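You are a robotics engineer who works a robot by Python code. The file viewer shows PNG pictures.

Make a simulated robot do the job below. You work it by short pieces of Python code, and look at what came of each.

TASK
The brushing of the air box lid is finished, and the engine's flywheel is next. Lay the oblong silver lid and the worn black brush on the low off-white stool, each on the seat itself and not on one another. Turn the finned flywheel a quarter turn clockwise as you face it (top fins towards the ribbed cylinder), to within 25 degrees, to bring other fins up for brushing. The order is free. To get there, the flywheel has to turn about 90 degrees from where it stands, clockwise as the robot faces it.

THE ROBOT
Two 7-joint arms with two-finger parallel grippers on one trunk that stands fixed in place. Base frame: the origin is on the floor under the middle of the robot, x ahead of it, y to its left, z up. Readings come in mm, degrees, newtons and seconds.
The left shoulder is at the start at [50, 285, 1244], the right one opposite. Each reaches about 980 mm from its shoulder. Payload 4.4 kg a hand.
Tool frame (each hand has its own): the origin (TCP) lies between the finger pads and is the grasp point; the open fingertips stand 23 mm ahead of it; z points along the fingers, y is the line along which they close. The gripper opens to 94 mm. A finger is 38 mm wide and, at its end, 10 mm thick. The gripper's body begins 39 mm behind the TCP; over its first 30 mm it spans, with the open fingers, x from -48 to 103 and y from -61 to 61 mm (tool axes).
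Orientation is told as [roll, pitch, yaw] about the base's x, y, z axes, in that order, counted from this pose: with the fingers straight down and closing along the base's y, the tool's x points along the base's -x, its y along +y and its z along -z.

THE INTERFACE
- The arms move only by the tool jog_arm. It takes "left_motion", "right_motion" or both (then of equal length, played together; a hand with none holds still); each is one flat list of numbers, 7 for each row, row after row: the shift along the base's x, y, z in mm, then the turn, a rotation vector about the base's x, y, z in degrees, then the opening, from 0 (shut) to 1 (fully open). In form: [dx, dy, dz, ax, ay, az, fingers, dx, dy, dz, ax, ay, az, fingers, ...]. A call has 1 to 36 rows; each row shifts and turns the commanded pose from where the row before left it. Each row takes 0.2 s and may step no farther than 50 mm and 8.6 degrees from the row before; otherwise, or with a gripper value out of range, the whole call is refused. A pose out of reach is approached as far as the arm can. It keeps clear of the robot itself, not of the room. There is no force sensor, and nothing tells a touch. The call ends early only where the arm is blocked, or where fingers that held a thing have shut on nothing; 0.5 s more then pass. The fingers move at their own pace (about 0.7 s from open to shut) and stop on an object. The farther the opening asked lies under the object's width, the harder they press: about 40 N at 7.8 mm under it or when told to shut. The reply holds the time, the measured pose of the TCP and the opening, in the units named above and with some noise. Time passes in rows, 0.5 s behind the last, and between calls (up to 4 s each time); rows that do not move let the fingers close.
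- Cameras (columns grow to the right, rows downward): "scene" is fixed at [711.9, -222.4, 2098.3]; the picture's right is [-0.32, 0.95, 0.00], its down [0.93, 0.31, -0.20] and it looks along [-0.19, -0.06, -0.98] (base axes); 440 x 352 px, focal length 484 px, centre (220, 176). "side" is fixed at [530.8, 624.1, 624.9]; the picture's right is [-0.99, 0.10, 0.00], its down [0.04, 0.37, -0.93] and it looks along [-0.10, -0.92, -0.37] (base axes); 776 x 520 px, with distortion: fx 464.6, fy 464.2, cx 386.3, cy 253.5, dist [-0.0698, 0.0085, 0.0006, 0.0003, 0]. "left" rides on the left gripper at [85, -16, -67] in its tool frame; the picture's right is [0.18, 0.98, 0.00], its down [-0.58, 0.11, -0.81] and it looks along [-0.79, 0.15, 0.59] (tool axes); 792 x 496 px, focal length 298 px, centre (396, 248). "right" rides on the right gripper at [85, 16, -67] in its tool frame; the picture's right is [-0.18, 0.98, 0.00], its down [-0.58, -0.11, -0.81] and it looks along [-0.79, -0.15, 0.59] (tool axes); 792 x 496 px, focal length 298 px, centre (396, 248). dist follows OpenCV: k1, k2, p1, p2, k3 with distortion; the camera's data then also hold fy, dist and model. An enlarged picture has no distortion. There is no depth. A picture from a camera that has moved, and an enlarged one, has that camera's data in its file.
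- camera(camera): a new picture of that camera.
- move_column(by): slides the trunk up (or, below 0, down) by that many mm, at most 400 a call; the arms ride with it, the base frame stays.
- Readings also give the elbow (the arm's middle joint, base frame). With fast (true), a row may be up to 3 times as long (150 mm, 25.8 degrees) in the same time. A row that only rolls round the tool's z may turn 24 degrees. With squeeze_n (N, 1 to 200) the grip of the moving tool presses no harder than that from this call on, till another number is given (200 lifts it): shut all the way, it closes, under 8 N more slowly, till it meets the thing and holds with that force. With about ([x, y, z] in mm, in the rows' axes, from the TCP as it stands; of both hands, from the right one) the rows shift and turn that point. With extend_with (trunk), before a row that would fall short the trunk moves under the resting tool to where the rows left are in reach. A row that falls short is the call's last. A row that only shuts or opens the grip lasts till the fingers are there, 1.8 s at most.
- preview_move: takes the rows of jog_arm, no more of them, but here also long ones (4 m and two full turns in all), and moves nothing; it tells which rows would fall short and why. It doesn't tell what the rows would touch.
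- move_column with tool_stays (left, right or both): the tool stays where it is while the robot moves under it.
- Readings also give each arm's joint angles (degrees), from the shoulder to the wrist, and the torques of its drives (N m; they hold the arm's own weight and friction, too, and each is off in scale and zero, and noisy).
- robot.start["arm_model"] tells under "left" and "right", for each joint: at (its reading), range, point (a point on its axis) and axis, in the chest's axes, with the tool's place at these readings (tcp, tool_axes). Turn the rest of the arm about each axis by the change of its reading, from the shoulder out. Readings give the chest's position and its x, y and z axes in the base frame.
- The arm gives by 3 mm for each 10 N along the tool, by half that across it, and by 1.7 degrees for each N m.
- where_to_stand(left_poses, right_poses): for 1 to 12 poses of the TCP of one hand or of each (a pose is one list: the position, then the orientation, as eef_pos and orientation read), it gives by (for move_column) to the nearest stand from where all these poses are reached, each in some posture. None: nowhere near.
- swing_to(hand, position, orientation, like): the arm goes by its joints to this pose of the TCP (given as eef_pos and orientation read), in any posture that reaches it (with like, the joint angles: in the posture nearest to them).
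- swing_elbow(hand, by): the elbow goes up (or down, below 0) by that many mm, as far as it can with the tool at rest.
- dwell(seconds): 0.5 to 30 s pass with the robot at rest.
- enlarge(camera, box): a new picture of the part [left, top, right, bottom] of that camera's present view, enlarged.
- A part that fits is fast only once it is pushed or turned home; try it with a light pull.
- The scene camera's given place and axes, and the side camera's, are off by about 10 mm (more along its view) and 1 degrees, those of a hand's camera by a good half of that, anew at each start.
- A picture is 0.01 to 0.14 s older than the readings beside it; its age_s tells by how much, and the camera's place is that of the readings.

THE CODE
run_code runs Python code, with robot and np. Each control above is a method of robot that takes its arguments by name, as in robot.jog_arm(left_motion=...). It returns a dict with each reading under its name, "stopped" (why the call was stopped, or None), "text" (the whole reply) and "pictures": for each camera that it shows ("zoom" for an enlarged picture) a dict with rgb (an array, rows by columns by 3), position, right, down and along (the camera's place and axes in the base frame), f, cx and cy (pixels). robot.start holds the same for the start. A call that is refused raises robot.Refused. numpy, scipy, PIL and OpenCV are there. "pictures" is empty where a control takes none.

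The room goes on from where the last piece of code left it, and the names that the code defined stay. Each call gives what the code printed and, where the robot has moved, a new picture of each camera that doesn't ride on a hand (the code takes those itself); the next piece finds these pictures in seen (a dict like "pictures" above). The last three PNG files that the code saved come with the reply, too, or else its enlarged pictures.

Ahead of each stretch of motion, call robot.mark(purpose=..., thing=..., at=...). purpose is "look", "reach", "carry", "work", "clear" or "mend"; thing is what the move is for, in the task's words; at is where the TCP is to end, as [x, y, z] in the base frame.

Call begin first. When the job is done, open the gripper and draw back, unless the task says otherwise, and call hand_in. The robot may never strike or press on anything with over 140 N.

Request:
begin()

```text
The code runs in /workdir/runs/start0.
clock: 0.0
left_eef_pos: [425.9, -74.6, 665.3]
left_orientation: [0.0, 0.0, 0.1]
left_grip_width: 94.1
left_joint angles: [17.7, -3.0, -55.3, 76.9, 12.8, -89.6, 54.2]
left_joint torques: [13.99, -10.37, 2.69, 10.47, 0.1, -0.06, -0.07]
left_elbow: [191.9, 246.0, 848.4]
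right_eef_pos: [445.3, -553.1, 634.9]
right_orientation: [0.0, 0.0, 0.1]
right_grip_width: 94.0
right_joint angles: [8.8, 54.6, -38.2, 80.1, 55.5, -61.9, 14.0]
right_joint torques: [10.64, 25.84, 6.85, 7.28, 0.1, 0.01, -0.03]
right_elbow: [101.4, -621.6, 996.2]
trunk travel left (down, up): [-323.0, 240.0]
chest position: [-0.4, 0.3, 1243.5]
chest axes: [[1.0, -0.0004, 0.0], [0.0004, 1.0, 0.0], [0.0, 0.0, 1.0]]
at 0 s; pictures: scene, side
```

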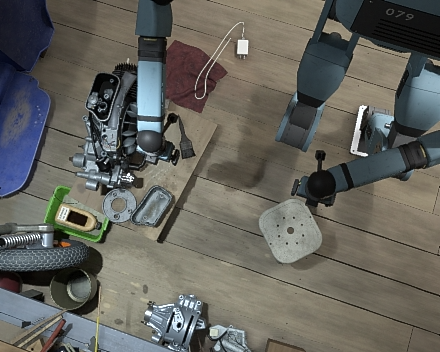

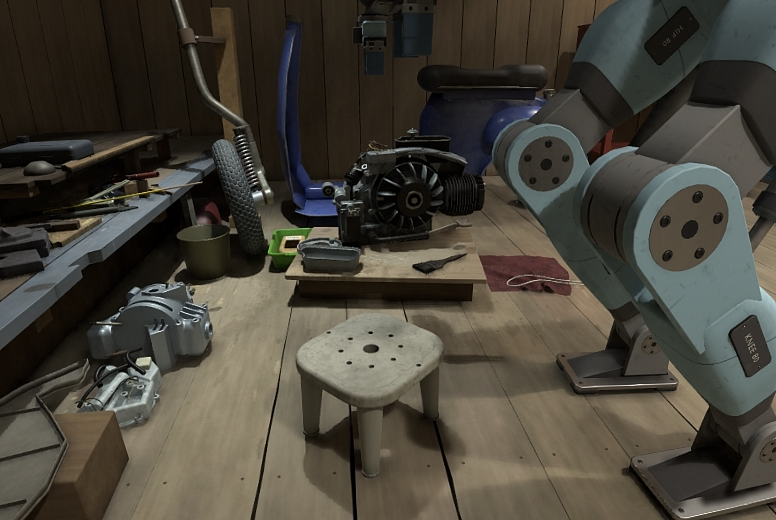

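```python
print(robot.start.keys())
print(robot.start['arm_model'])
for k,v in robot.start['pictures'].items():
    print(k,{a:b for a,b in v.items() if a!='rgb'})
z1=robot.enlarge(camera='scene',box=[60,90,230,250])
z2=robot.enlarge(camera='side',box=[270,120,510,300])
z3=robot.enlarge(camera='scene',box=[240,180,340,280])
print({a:b for a,b in z1['pictures']['zoom'].items() if a!='rgb'}, z1['pictures']['zoom']['rgb'].shape)
```

```text
dict_keys(['stopped', 'text', 'clock', 'left_eef_pos', 'left_orientation', 'left_grip_width', 'left_joint angles', 'left_joint torques', 'left_elbow', 'right_eef_pos', 'right_orientation', 'right_grip_width', 'right_joint angles', 'right_joint torques', 'right_elbow', 'trunk travel left (down, up)', 'chest position', 'chest axes', 'pictures', 'arm_model'])
{'left': {'at': [17.75, -2.97, -55.27, 76.88, 12.85, -89.59, 54.18], 'range': [[-66.0, 170.0], [-23.0, 147.0], [-147.0, 147.0], [2.0, 144.0], [-164.0, 164.0], [-115.0, 115.0], [-172.0, 172.0]], 'point': [[50.0, 209.4, 0.0], [50.0, 285.0, 0.0], [88.4, 278.5, -119.8], [188.5, 246.8, -395.2], [266.9, 145.7, -415.6], [426.0, -74.9, -417.6], [426.0, -74.9, -472.6]], 'axis': [[0.0, -1.0, 0.0], [0.9524, 0.0, 0.3049], [-0.3044, 0.0519, 0.9511], [-0.7917, -0.569, -0.2224], [-0.5849, 0.8111, 0.0072], [-0.8111, -0.5849, 0.0], [0.0, 0.0, 1.0]], 'slides': [False, False, False, False, False, False, False], 'tcp': [426.0, -74.9, -579.6], 'tool_axes': [[-1.0, 0.0004, 0.0], [0.0004, 1.0, 0.0], [0.0, 0.0, -1.0]]}, 'right': {'at': [8.78, 54.59, -38.22, 80.07, 55.54, -61.87, 13.97], 'range': [[-66.0, 170.0], [-23.0, 147.0], [-147.0, 147.0], [2.0, 144.0], [-164.0, 164.0], [-115.0, 115.0], [-172.0, 172.0]], 'point': [[50.0, -209.4, 0.0], [50.0, -285.0, 0.0], [61.2, -387.7, -72.2], [104.2, -620.1, -248.1],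 [212.6, -610.2, -318.4], [445.4, -552.4, -446.7], [445.4, -552.4, -501.7]], 'axis': [[0.0, -1.0, 0.0], [-0.9883, 0.0, -0.1527], [0.0885, -0.815, -0.5727], [0.5137, -0.4552, 0.7272], [0.8559, 0.2127, -0.4715], [0.2412, -0.9705, 0.0001], [0.0, -0.0001, -1.0]], 'slides': [False, False, False, False, False, False, False], 'tcp': [445.4, -552.4, -608.7], 'tool_axes': [[-1.0, 0.0002, 0.0], [0.0002, 1.0, -0.0001], [0.0, -0.0001, -1.0]]}}
scene {'position': array([ 711.9, -222.4, 2098.3]), 'right': array([-0.317 ,  0.9484,  0.    ]), 'down': array([ 0.9296,  0.3108, -0.1981]), 'along': array([-0.1879, -0.0628, -0.9802]), 'f': 483.6, 'cx': 220.0, 'cy': 176.0, 'age_s': 0.045}
right {'position': array([ 361.2, -537. ,  703.3]), 'right': array([0.1842, 0.9829, 0.0015]), 'down': array([ 0.5811, -0.1102,  0.8063]), 'along': array([ 0.7927, -0.1477, -0.5914]), 'f': 297.6, 'cx': 396.0, 'cy': 248.0, 'age_s': 0.027}
left {'position': array([341.4, -90.5, 731.8]), 'right': array([-1.825e-01,  9.832e-01,  4.000e-04]), 'down': array([0.582 , 0.1077, 0.806 ]), 'along': array([ 0.7924,  0.1473, -0.5919]), 'f': 297.6, 'cx': 396.0, 'cy': 248.0, 'age_s': 0.042}
side {'position': array([530.8, 624.1, 624.9]), 'right': array([-0.9946,  0.1041,  0.    ]), 'down': array([ 0.0388,  0.3706, -0.928 ]), 'along': array([-0.0966, -0.923 , -0.3726]), 'f': 464.6, 'cx': 386.3, 'cy': 253.5, 'fy': 464.2, 'dist': array([-0.0698,  0.0085,  0.0006,  0.0003,  0.    ]), 'model': 'radial', 'age_s': 0.03}
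{'position': array([ 711.9, -222.4, 2098.3]), 'right': array([-0.317 ,  0.9484,  0.    ]), 'down': array([ 0.9296,  0.3108, -0.1981]), 'along': array([-0.1879, -0.0628, -0.9802]), 'f': 1063.8, 'cx': 385.0, 'cy': 189.2, 'age_s': 0.045} (352, 440, 3)
at 0 s; pictures: 002_zoom.png, 003_zoom.png, 004_zoom.png
```

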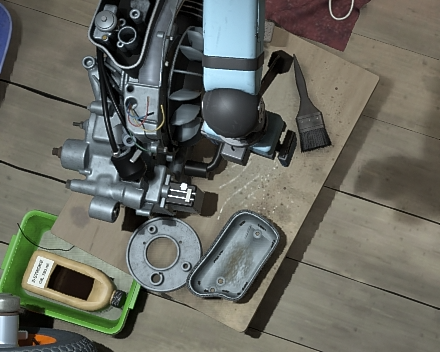

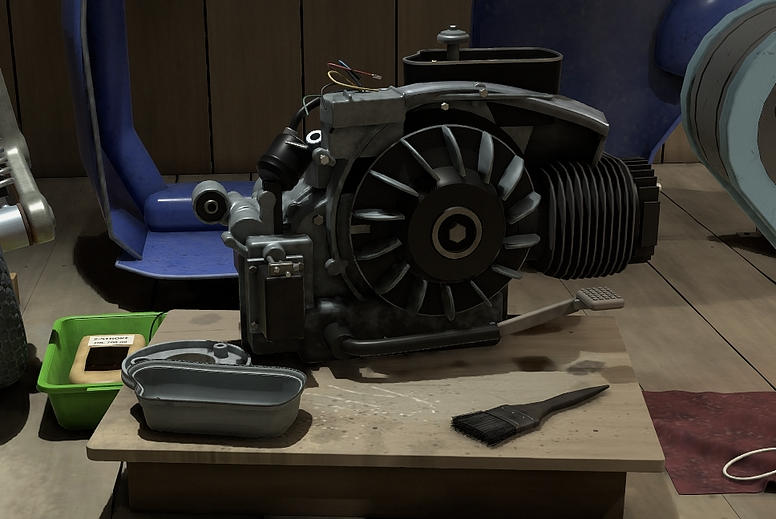

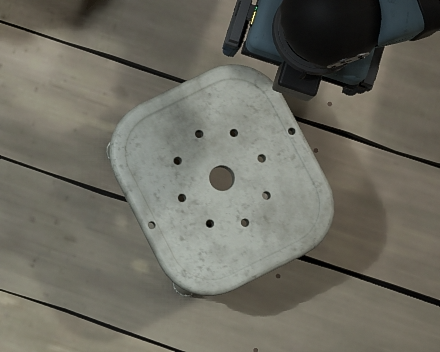

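```python
from PIL import Image
import cv2
def save(p,name,scale=1):
    im=Image.fromarray(np.asarray(p['rgb']).astype(np.uint8))
    if scale!=1: im=im.resize((int(im.width*scale),int(im.height*scale)),Image.LANCZOS)
    im.save(name)
R0=robot.camera(camera='right')['pictures']['right']
L0=robot.camera(camera='left')['pictures']['left']
save(R0,'r0.png',1.5);save(L0,'l0.png',1.5);save(robot.start['pictures']['scene'],'s0.png',3)
```

```text
at 0 s; pictures: r0.png, l0.png, s0.png
```

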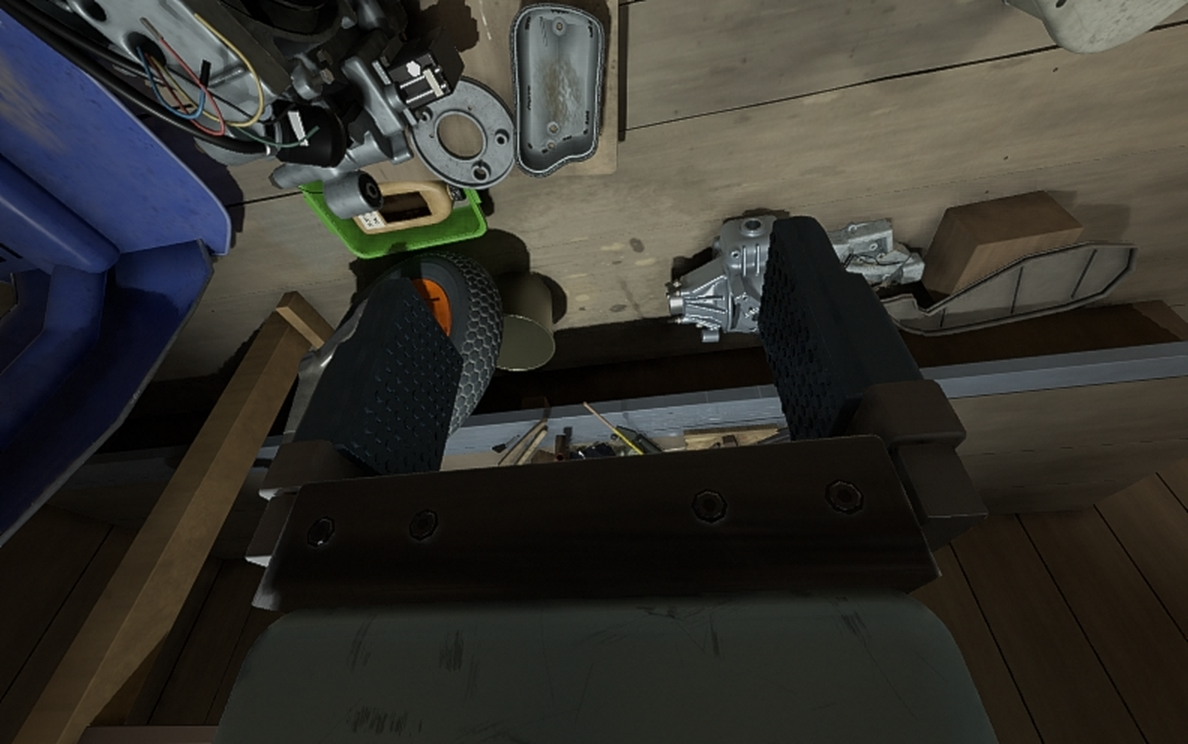

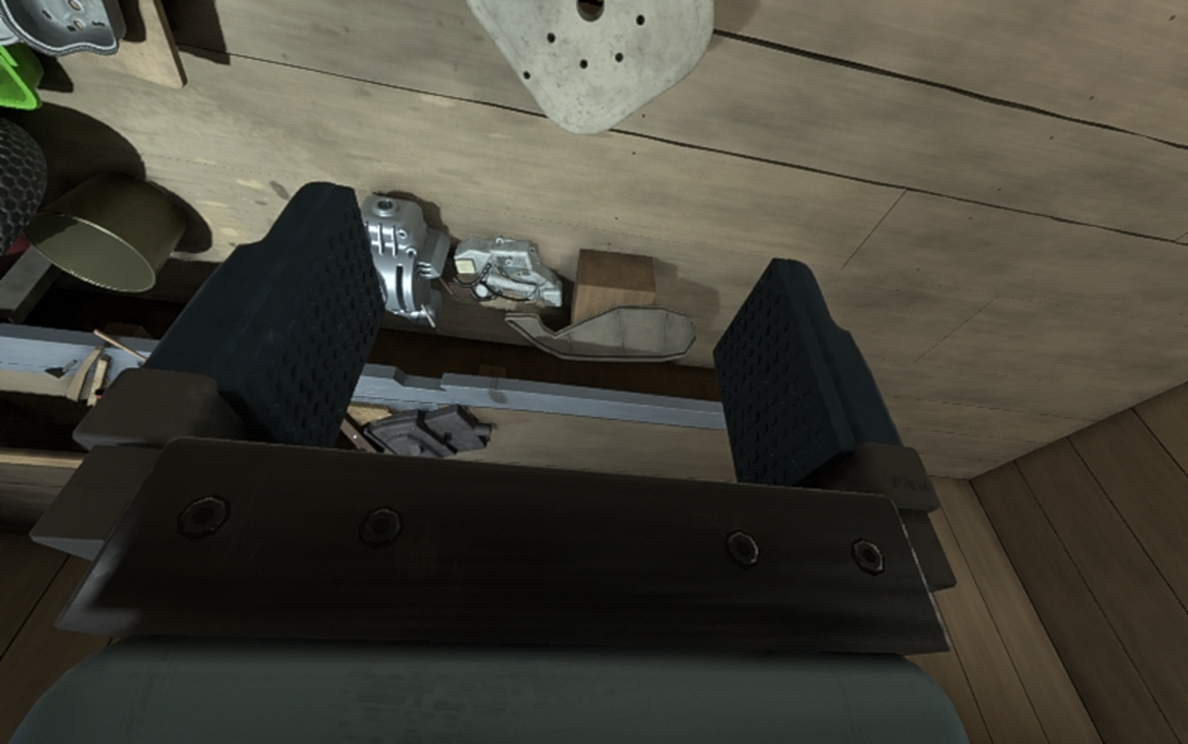

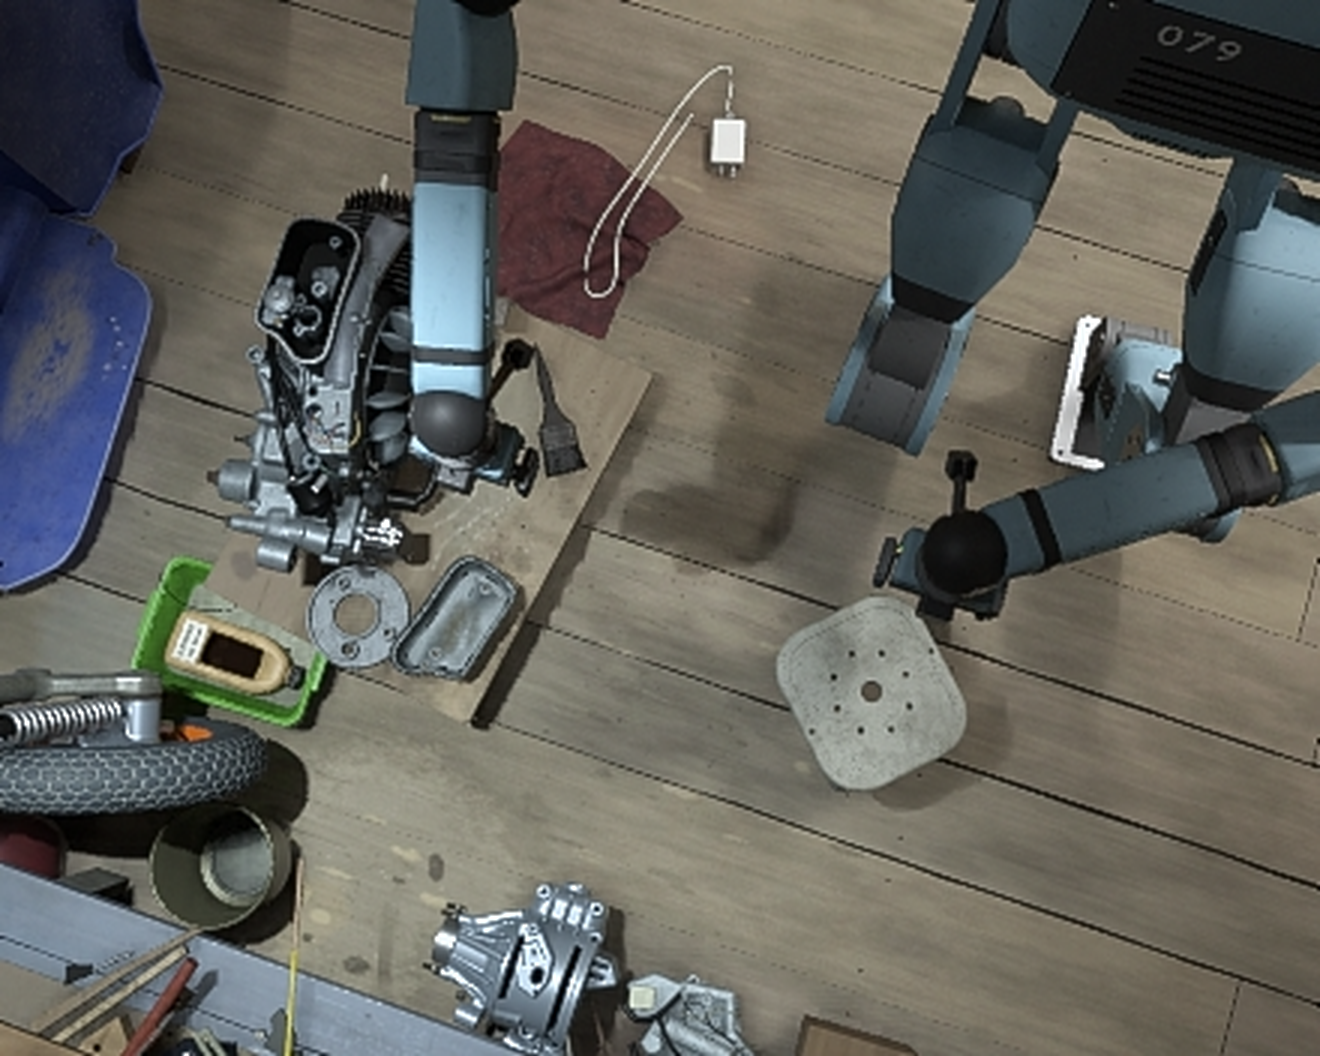

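```python
def ray(p,u,v):
    x=(u-p['cx'])/p['f']; y=(v-p['cy'])/p.get('fy',p['f'])
    if 'dist' in p and p['dist'] is not None:
        K=np.array([[p['f'],0,p['cx']],[0,p.get('fy',p['f']),p['cy']],[0,0,1.]])
        x,y=cv2.undistortPoints(np.array([[[u,v]]],float),K,np.array(p['dist'],float)).ravel()
    d=np.array(p['right'])*x+np.array(p['down'])*y+np.array(p['along'])
    return np.array(p['position'],float),d/np.linalg.norm(d)
def atz(p,u,v,z):
    o,d=ray(p,u,v); return o+d*(z-o[2])/d[2]
def tri(*obs):
    A=np.zeros((3,3));b=np.zeros(3);rs=[]
    for p,u,v in obs:
        o,d=ray(p,u,v);M=np.eye(3)-np.outer(d,d);A+=M;b+=M@o;rs.append((o,d))
    X=np.linalg.solve(A,b)
    return X.round(1),[round(float(np.linalg.norm(np.cross(X-o,d))),1) for o,d in rs]
def proj(p,X):
    X=np.array(X,float)-np.array(p['position'])
    x=X@np.array(p['right']);y=X@np.array(p['down']);z=X@np.array(p['along'])
    x=x/z;y=y/z
    if 'dist' in p and p['dist'] is not None:
        k1,k2,p1,p2,k3=p['dist'];r2=x*x+y*y
        s=1+k1*r2+k2*r2**2+k3*r2**3
        x,y=x*s+2*p1*x*y+p2*(r2+2*x*x),y*s+p1*(r2+2*y*y)+2*p2*x*y
    return np.stack([p['cx']+p['f']*x,p['cy']+p.get('fy',p['f'])*y],-1)
def zoom(cam,box):
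    return robot.enlarge(camera=cam,box=box)['pictures']['zoom']
def gsave(p,name,scale=2,step=50,pts=None):
    im=cv2.resize(np.asarray(p['rgb']).astype(np.uint8),None,fx=scale,fy=scale,interpolation=cv2.INTER_CUBIC).copy()
    h,w=p['rgb'].shape[:2]
    for u in range(0,w,step):
        cv2.line(im,(int(u*scale),0),(int(u*scale),10),(255,255,0),1);cv2.putText(im,str(u),(int(u*scale)+2,22),0,0.45,(255,255,0),1)
        for v in range(0,h,step):
            cv2.drawMarker(im,(int(u*scale),int(v*scale)),(255,255,0),0,5,1)
    for v in range(0,h,step):
        cv2.putText(im,str(v),(2,int(v*scale)+14),0,0.45,(255,255,0),1)
    if pts is not None:
        for X in pts:
            q=proj(p,X)*scale
            if np.all(np.abs(q)<1e4): cv2.circle(im,(int(q[0]),int(q[1])),2,(255,0,0),-1)
    Image.fromarray(im).save(name)
S0=robot.start['pictures']['scene'];D0=robot.start['pictures']['side']
Zs_lid=zoom('scene',[115,175,190,235])
Zd_lid=zoom('side',[270,210,400,297])
Zr_lid=zoom('right',[270,0,470,125])
gsave(Zs_lid,'a.png',2.5);gsave(Zd_lid,'b.png',1.5);gsave(Zr_lid,'c.png',1.5)
```

```text
at 0 s; pictures: a.png, b.png, c.png
```

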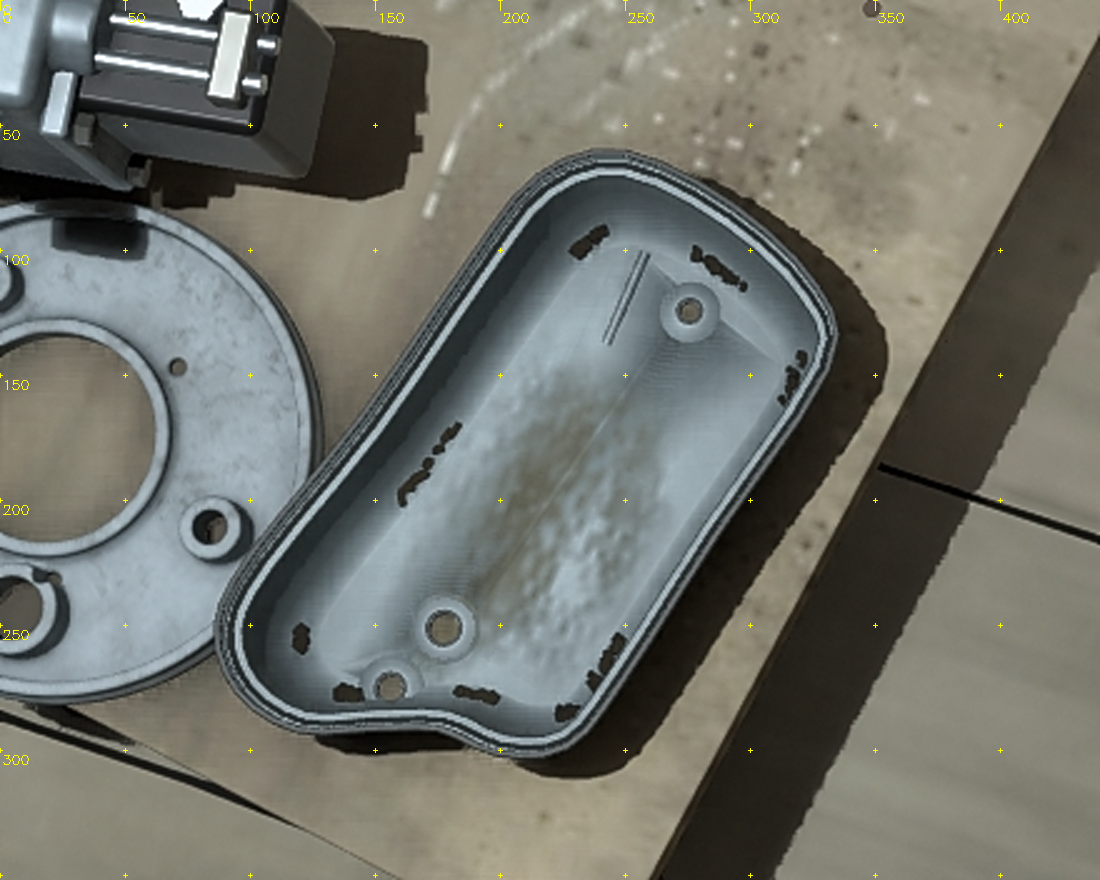

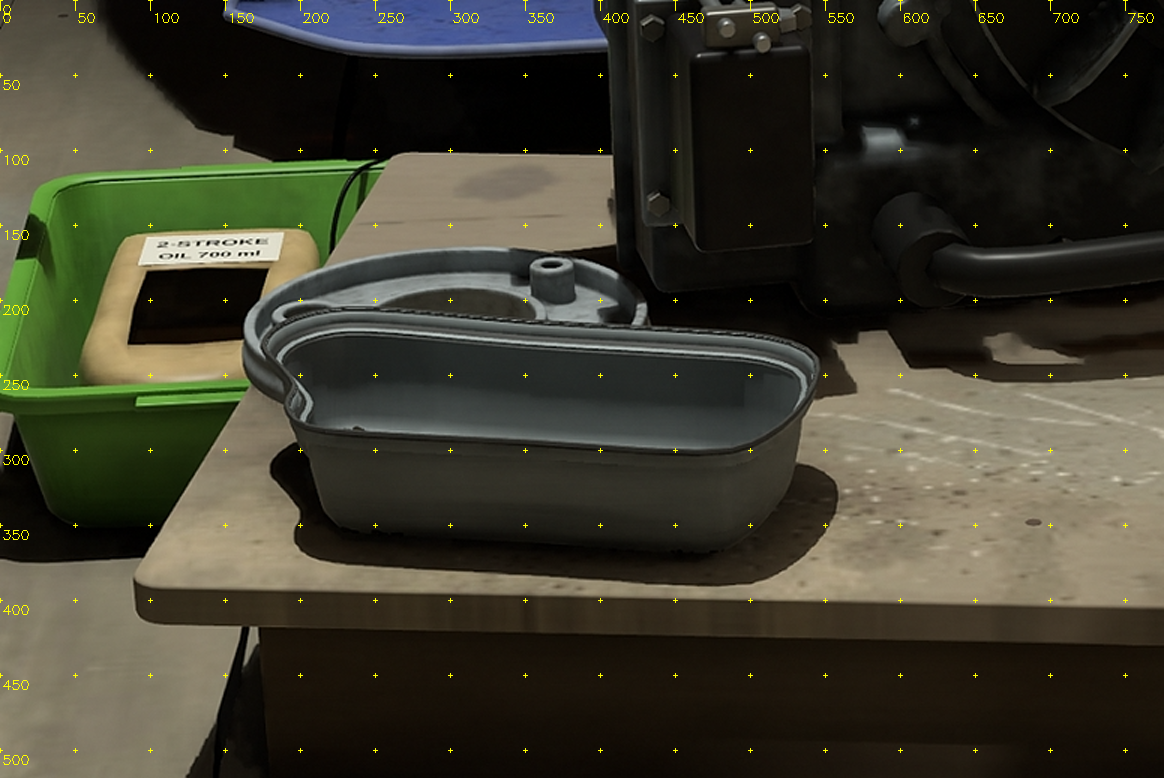

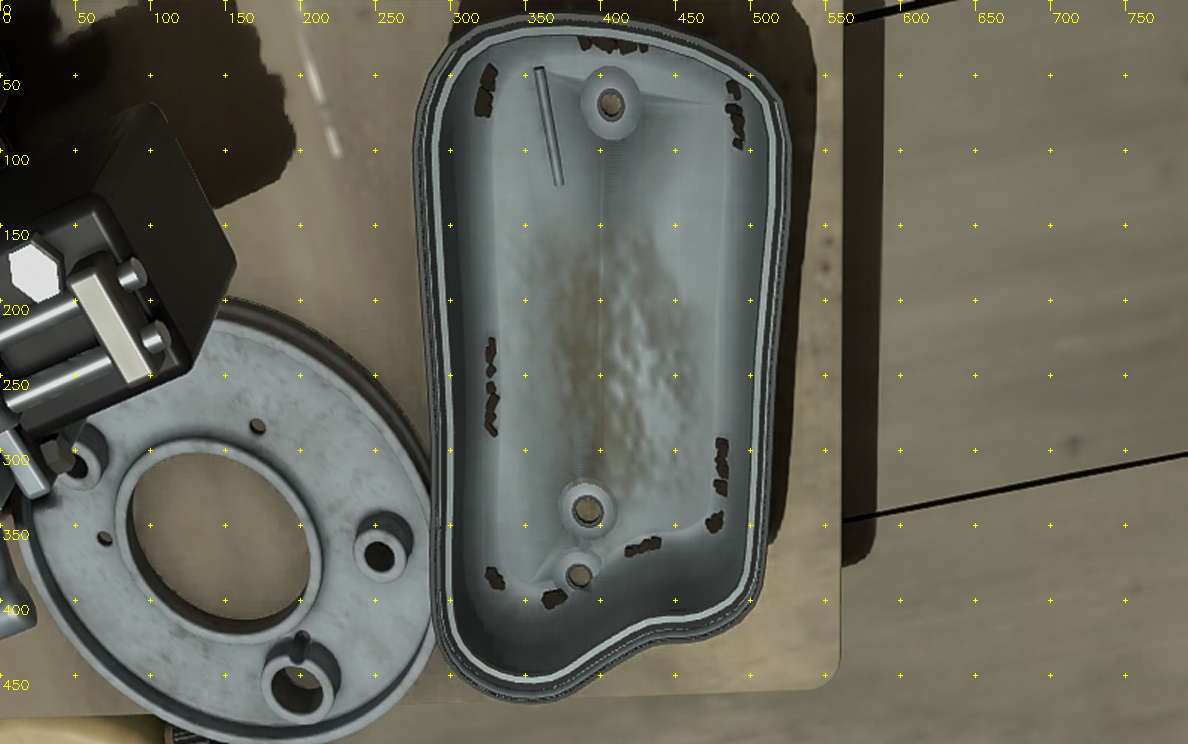

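```python
print('hole1',tri((Zs_lid,275.6,124.4),(Zr_lid,407,69.5)))
print('hole2',tri((Zs_lid,177.5,251),(Zr_lid,392,340)))
print('hole3',tri((Zs_lid,156,274.5),(Zr_lid,386.5,383)))
print('plate boss',tri((Zs_lid,84,211),(Zr_lid,253,371)))
Zs1=z1['pictures']['zoom'];Zd1=z2['pictures']['zoom'];Zs_st=z3['pictures']['zoom']
print('board corner',tri((Zs1,243,332),(Zd_lid,90,388),(Zr_lid,557,455)))
print('board corner',tri((Zs1,243,332),(Zd_lid,90,388)),tri((Zd_lid,90,388),(Zr_lid,557,455)))
print('board corner2',tri((Zs1,380,76),(Zd1,664,459)))
print('spot',tri((Zs_lid,348,3),(Zd_lid,689,348)))
Zs_br=zoom('scene',[150,105,225,165])
Zd_br=zoom('side',[380,215,510,302])
Zd_fw=zoom('side',[330,140,490,247])
gsave(Zs_br,'a.png',2.5);gsave(Zd_br,'b.png',1.5);gsave(Zd_fw,'c.png',1.8)
```

```text
hole1 (array([ 499.1, -569.2,  174.7]), [28.3, 28.3])
hole2 (array([ 598.6, -602.9,  164.5]), [26.2, 26.2])
hole3 (array([ 617.8, -611.1,  162.6]), [25.6, 25.6])
plate boss (array([ 591.1, -663.3,  192.7]), [22.5, 22.5])
board corner (array([ 683.5, -540.2,  109.1]), [28.7, 5.2, 30.9])
board corner (array([ 676.2, -512.2,  116.7]), [5.3, 5.3]) (array([ 696.4, -567.7,   96.2]), [9.0, 9.0])
board corner2 (array([ 141.2, -432.6,  118.9]), [17.7, 17.7])
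spot (array([ 401.5, -531.3,  116.4]), [10.8, 10.8])
at 0 s; pictures: a.png, b.png, c.png
```

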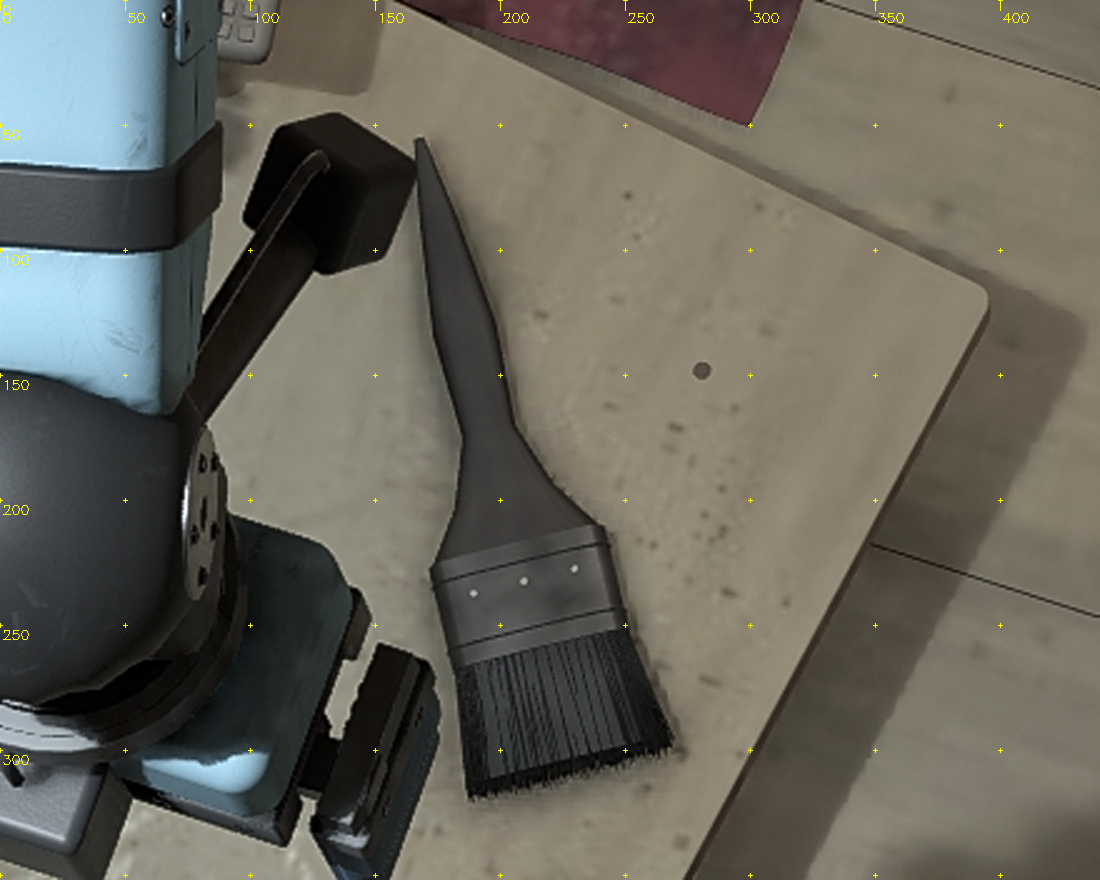

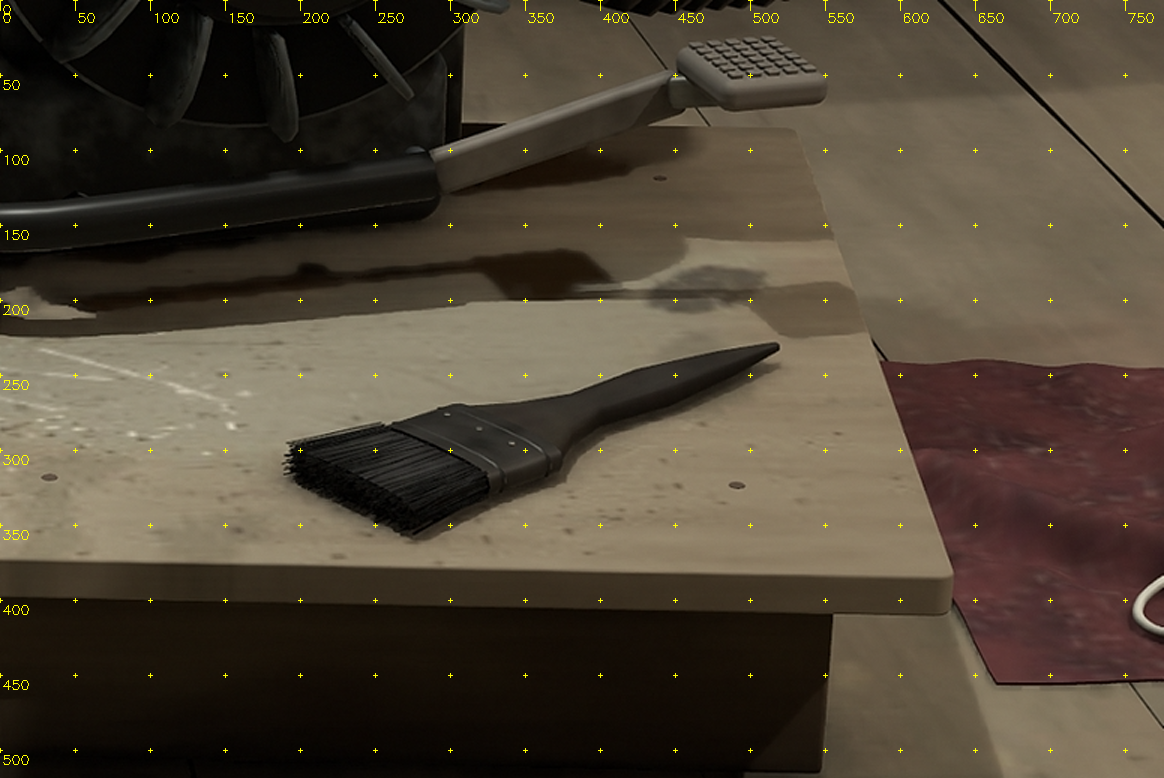

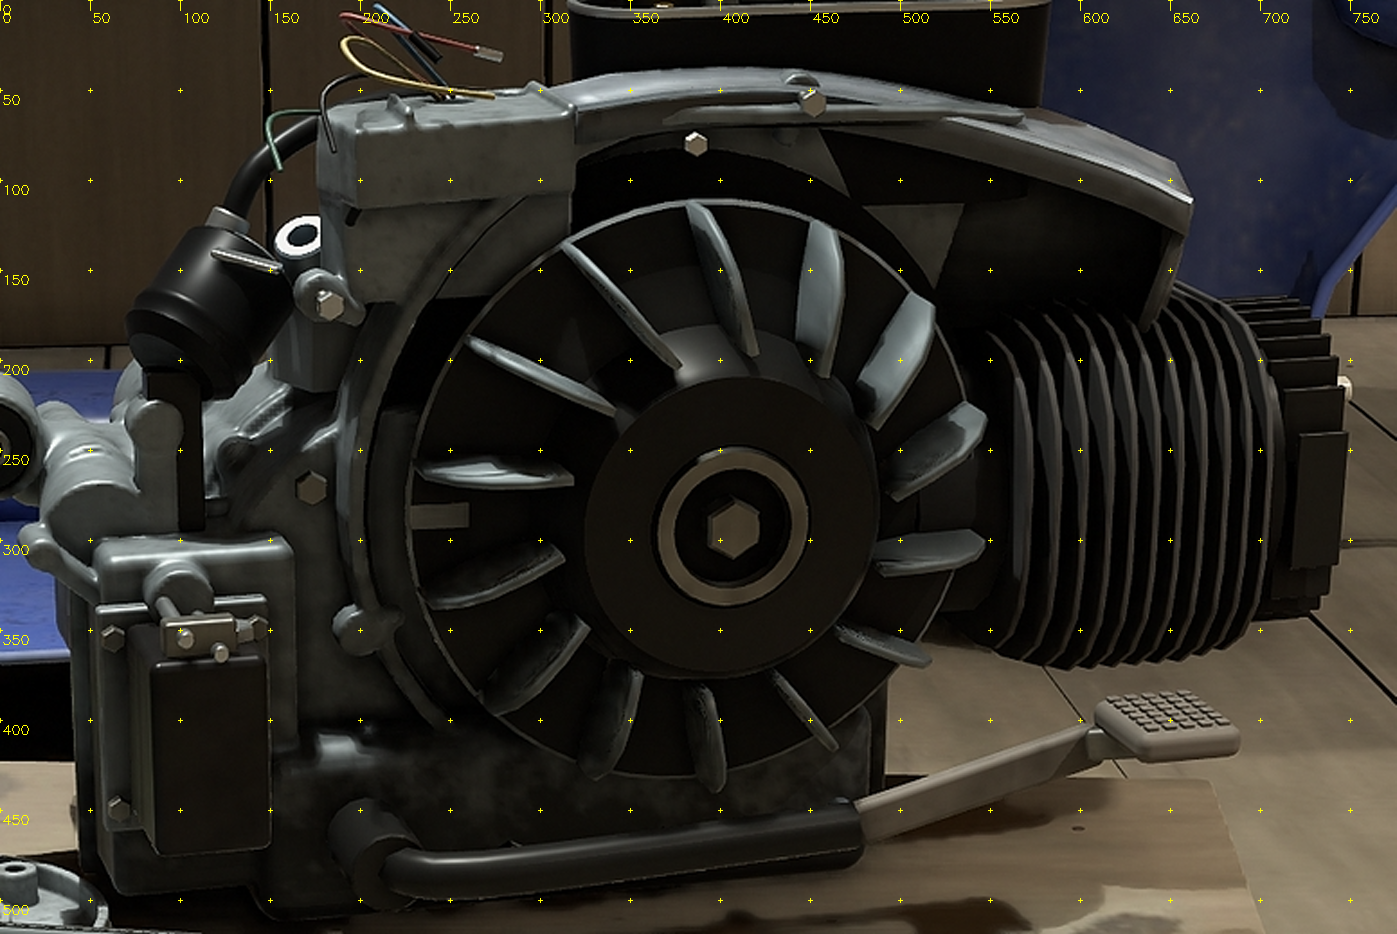

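```python
Zs_st2=zoom('scene',[250,195,332,265])
Zd_st=zoom('side',[285,300,455,414])
Zl_st=zoom('left',[300,0,490,119])
gsave(Zs_st2,'a.png',2.5);gsave(Zd_st,'b.png',1.5);gsave(Zl_st,'c.png',1.5)
```

```text
at 0 s; pictures: a.png, b.png, c.png
```

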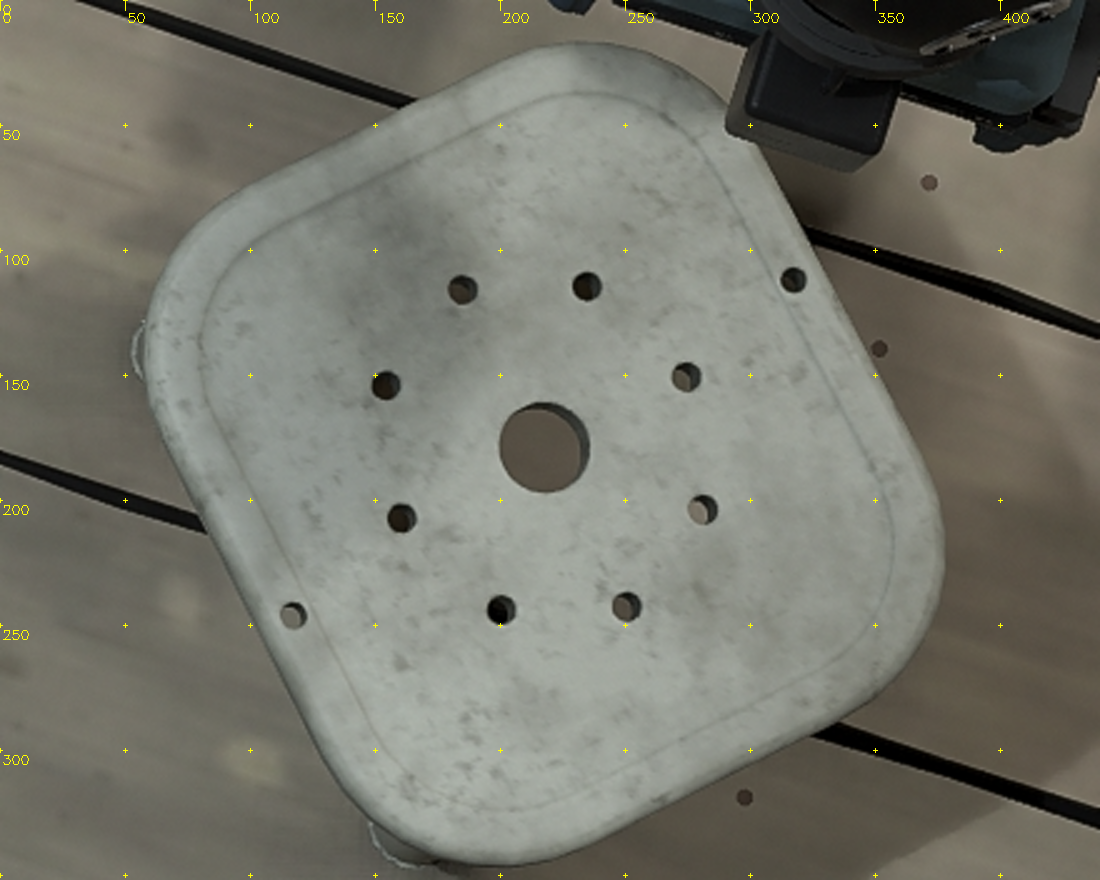

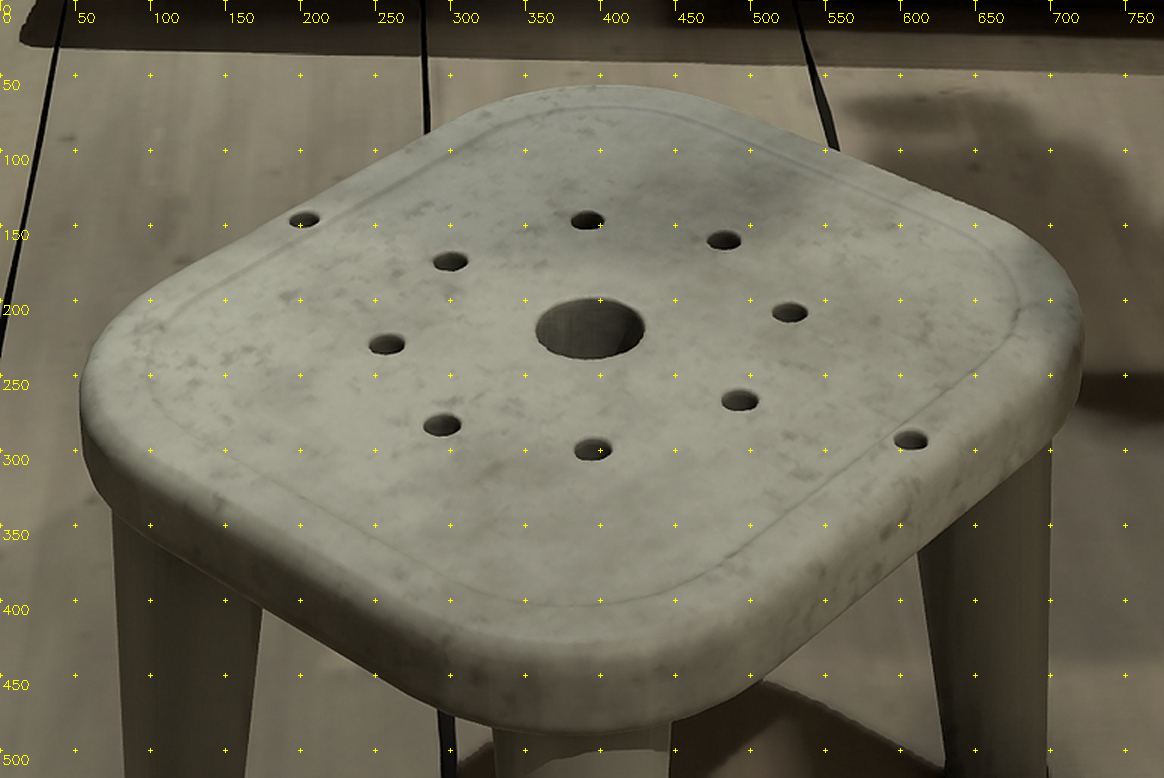

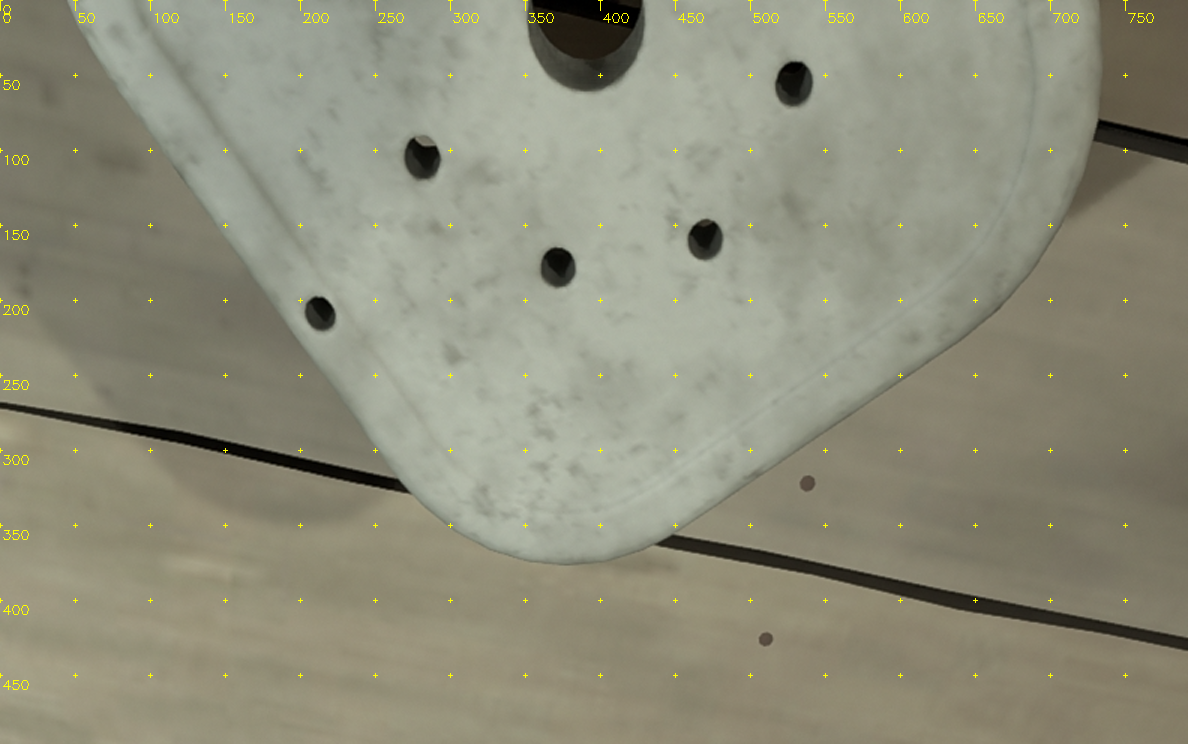

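```python
Zd_gr=zoom('side',[330,0,460,87])
Zs_gl=zoom('scene',[280,145,355,210])
Zl_lid=zoom('left',[0,0,160,100])
gsave(Zd_gr,'a.png',1.5);gsave(Zs_gl,'b.png',2.5);gsave(Zl_lid,'c.png',1.5)
```

```text
at 0 s; pictures: a.png, b.png, c.png
```

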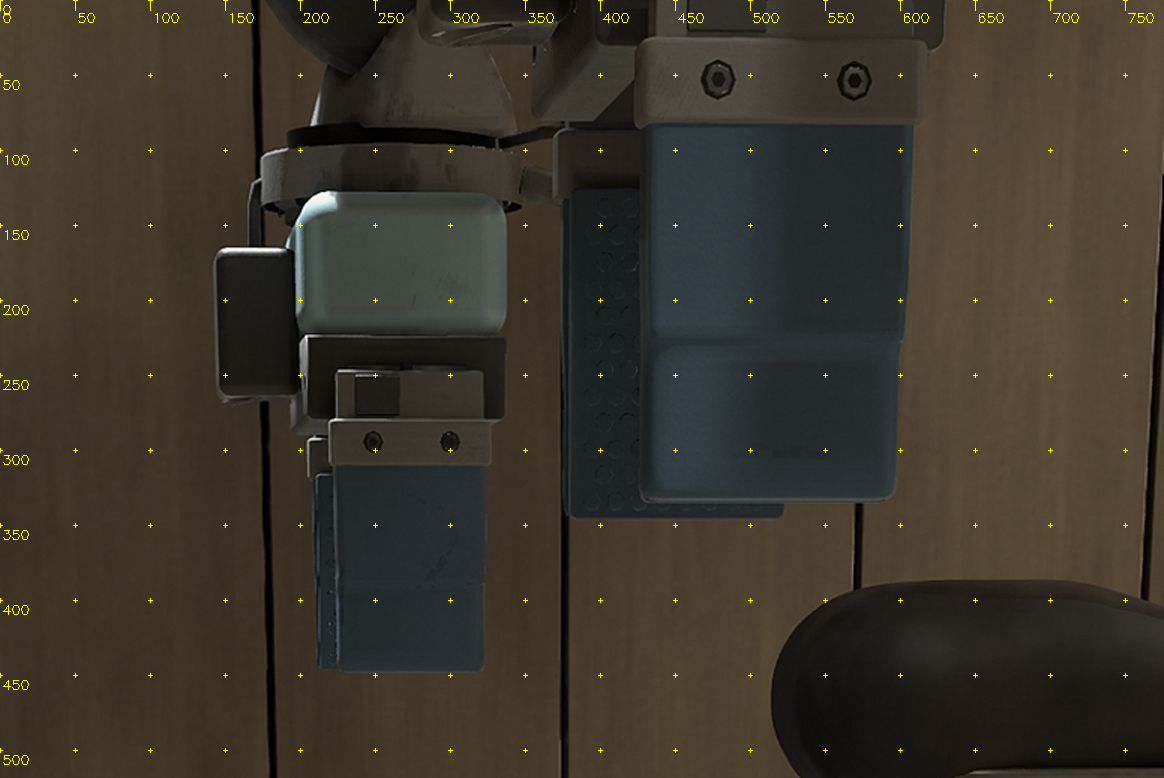

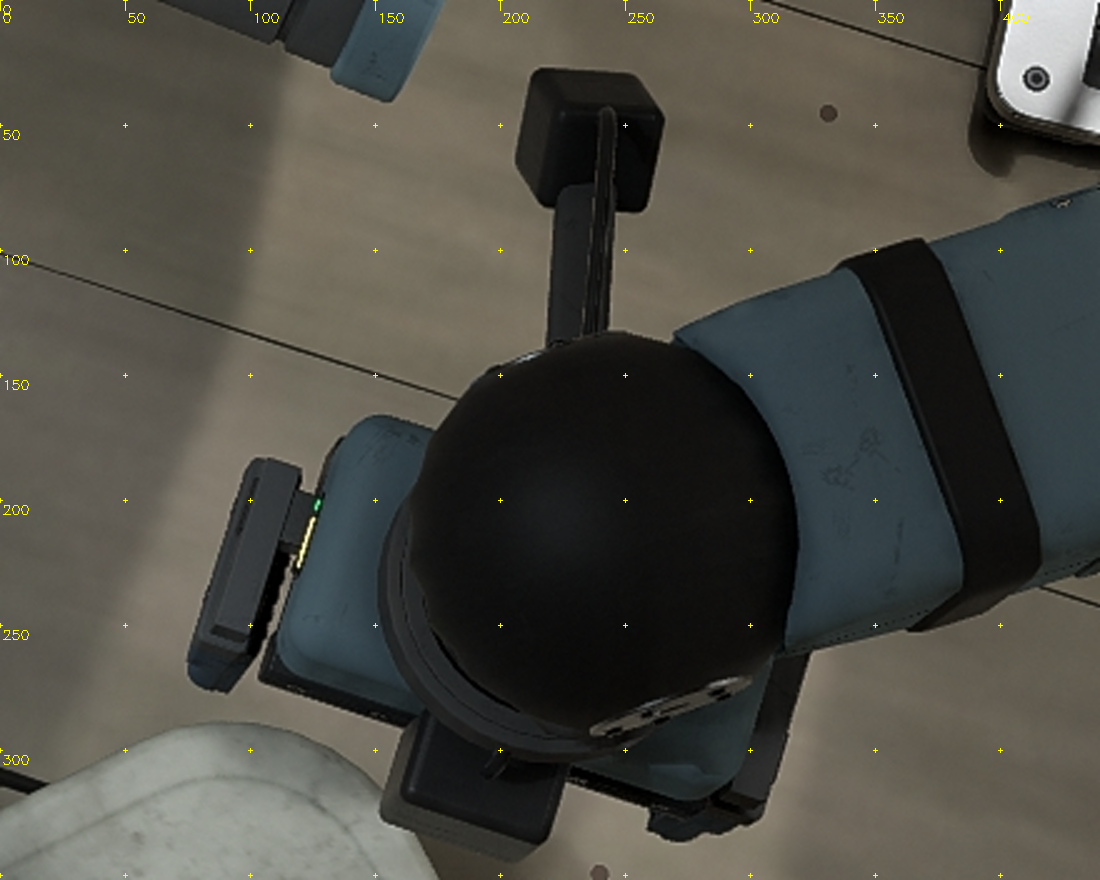

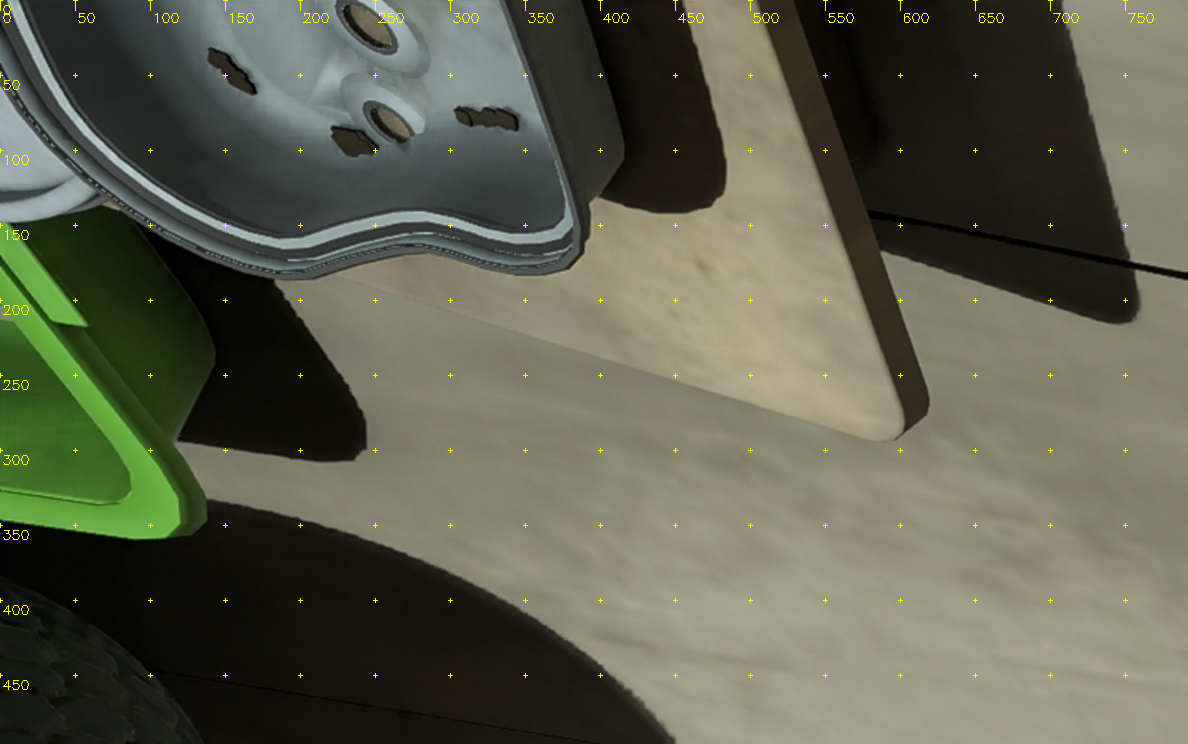

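```python
from scipy.spatial.transform import Rotation as Rot
B=np.diag([-1.,1,-1])
def toolR(o): return Rot.from_euler('xyz',o,degrees=True).as_matrix()@B
def ori(R): return Rot.from_matrix(R@B).as_euler('xyz',degrees=True)
st=robot.start
def fingerpts(r,h):
    R=toolR(r[h+'_orientation']);P=np.array(r[h+'_eef_pos']);w=r[h+'_grip_width']/2
    return [P+R@np.array([x,s*(w+t),z]) for x in(-19,19) for s in(-1,1) for t,z in((0,23),(10,23),(0,0),(0,-23))]
def bright(p,g=0.5):
    q=dict(p);q['rgb']=(255*(np.asarray(p['rgb'])/255.)**g).astype(np.uint8);return q
Zr_f=zoom('right',[170,100,650,400]);Zl_f=zoom('left',[80,80,640,430])
gsave(bright(Zr_f),'a.png',1.8,pts=fingerpts(st,'right'));gsave(bright(Zl_f),'b.png',1.8,pts=fingerpts(st,'left'))
Zs_fw=zoom('scene',[95,90,180,170]);gsave(bright(Zs_fw,0.7),'c.png',2.8)
```

```text
at 0 s; pictures: a.png, b.png, c.png
```

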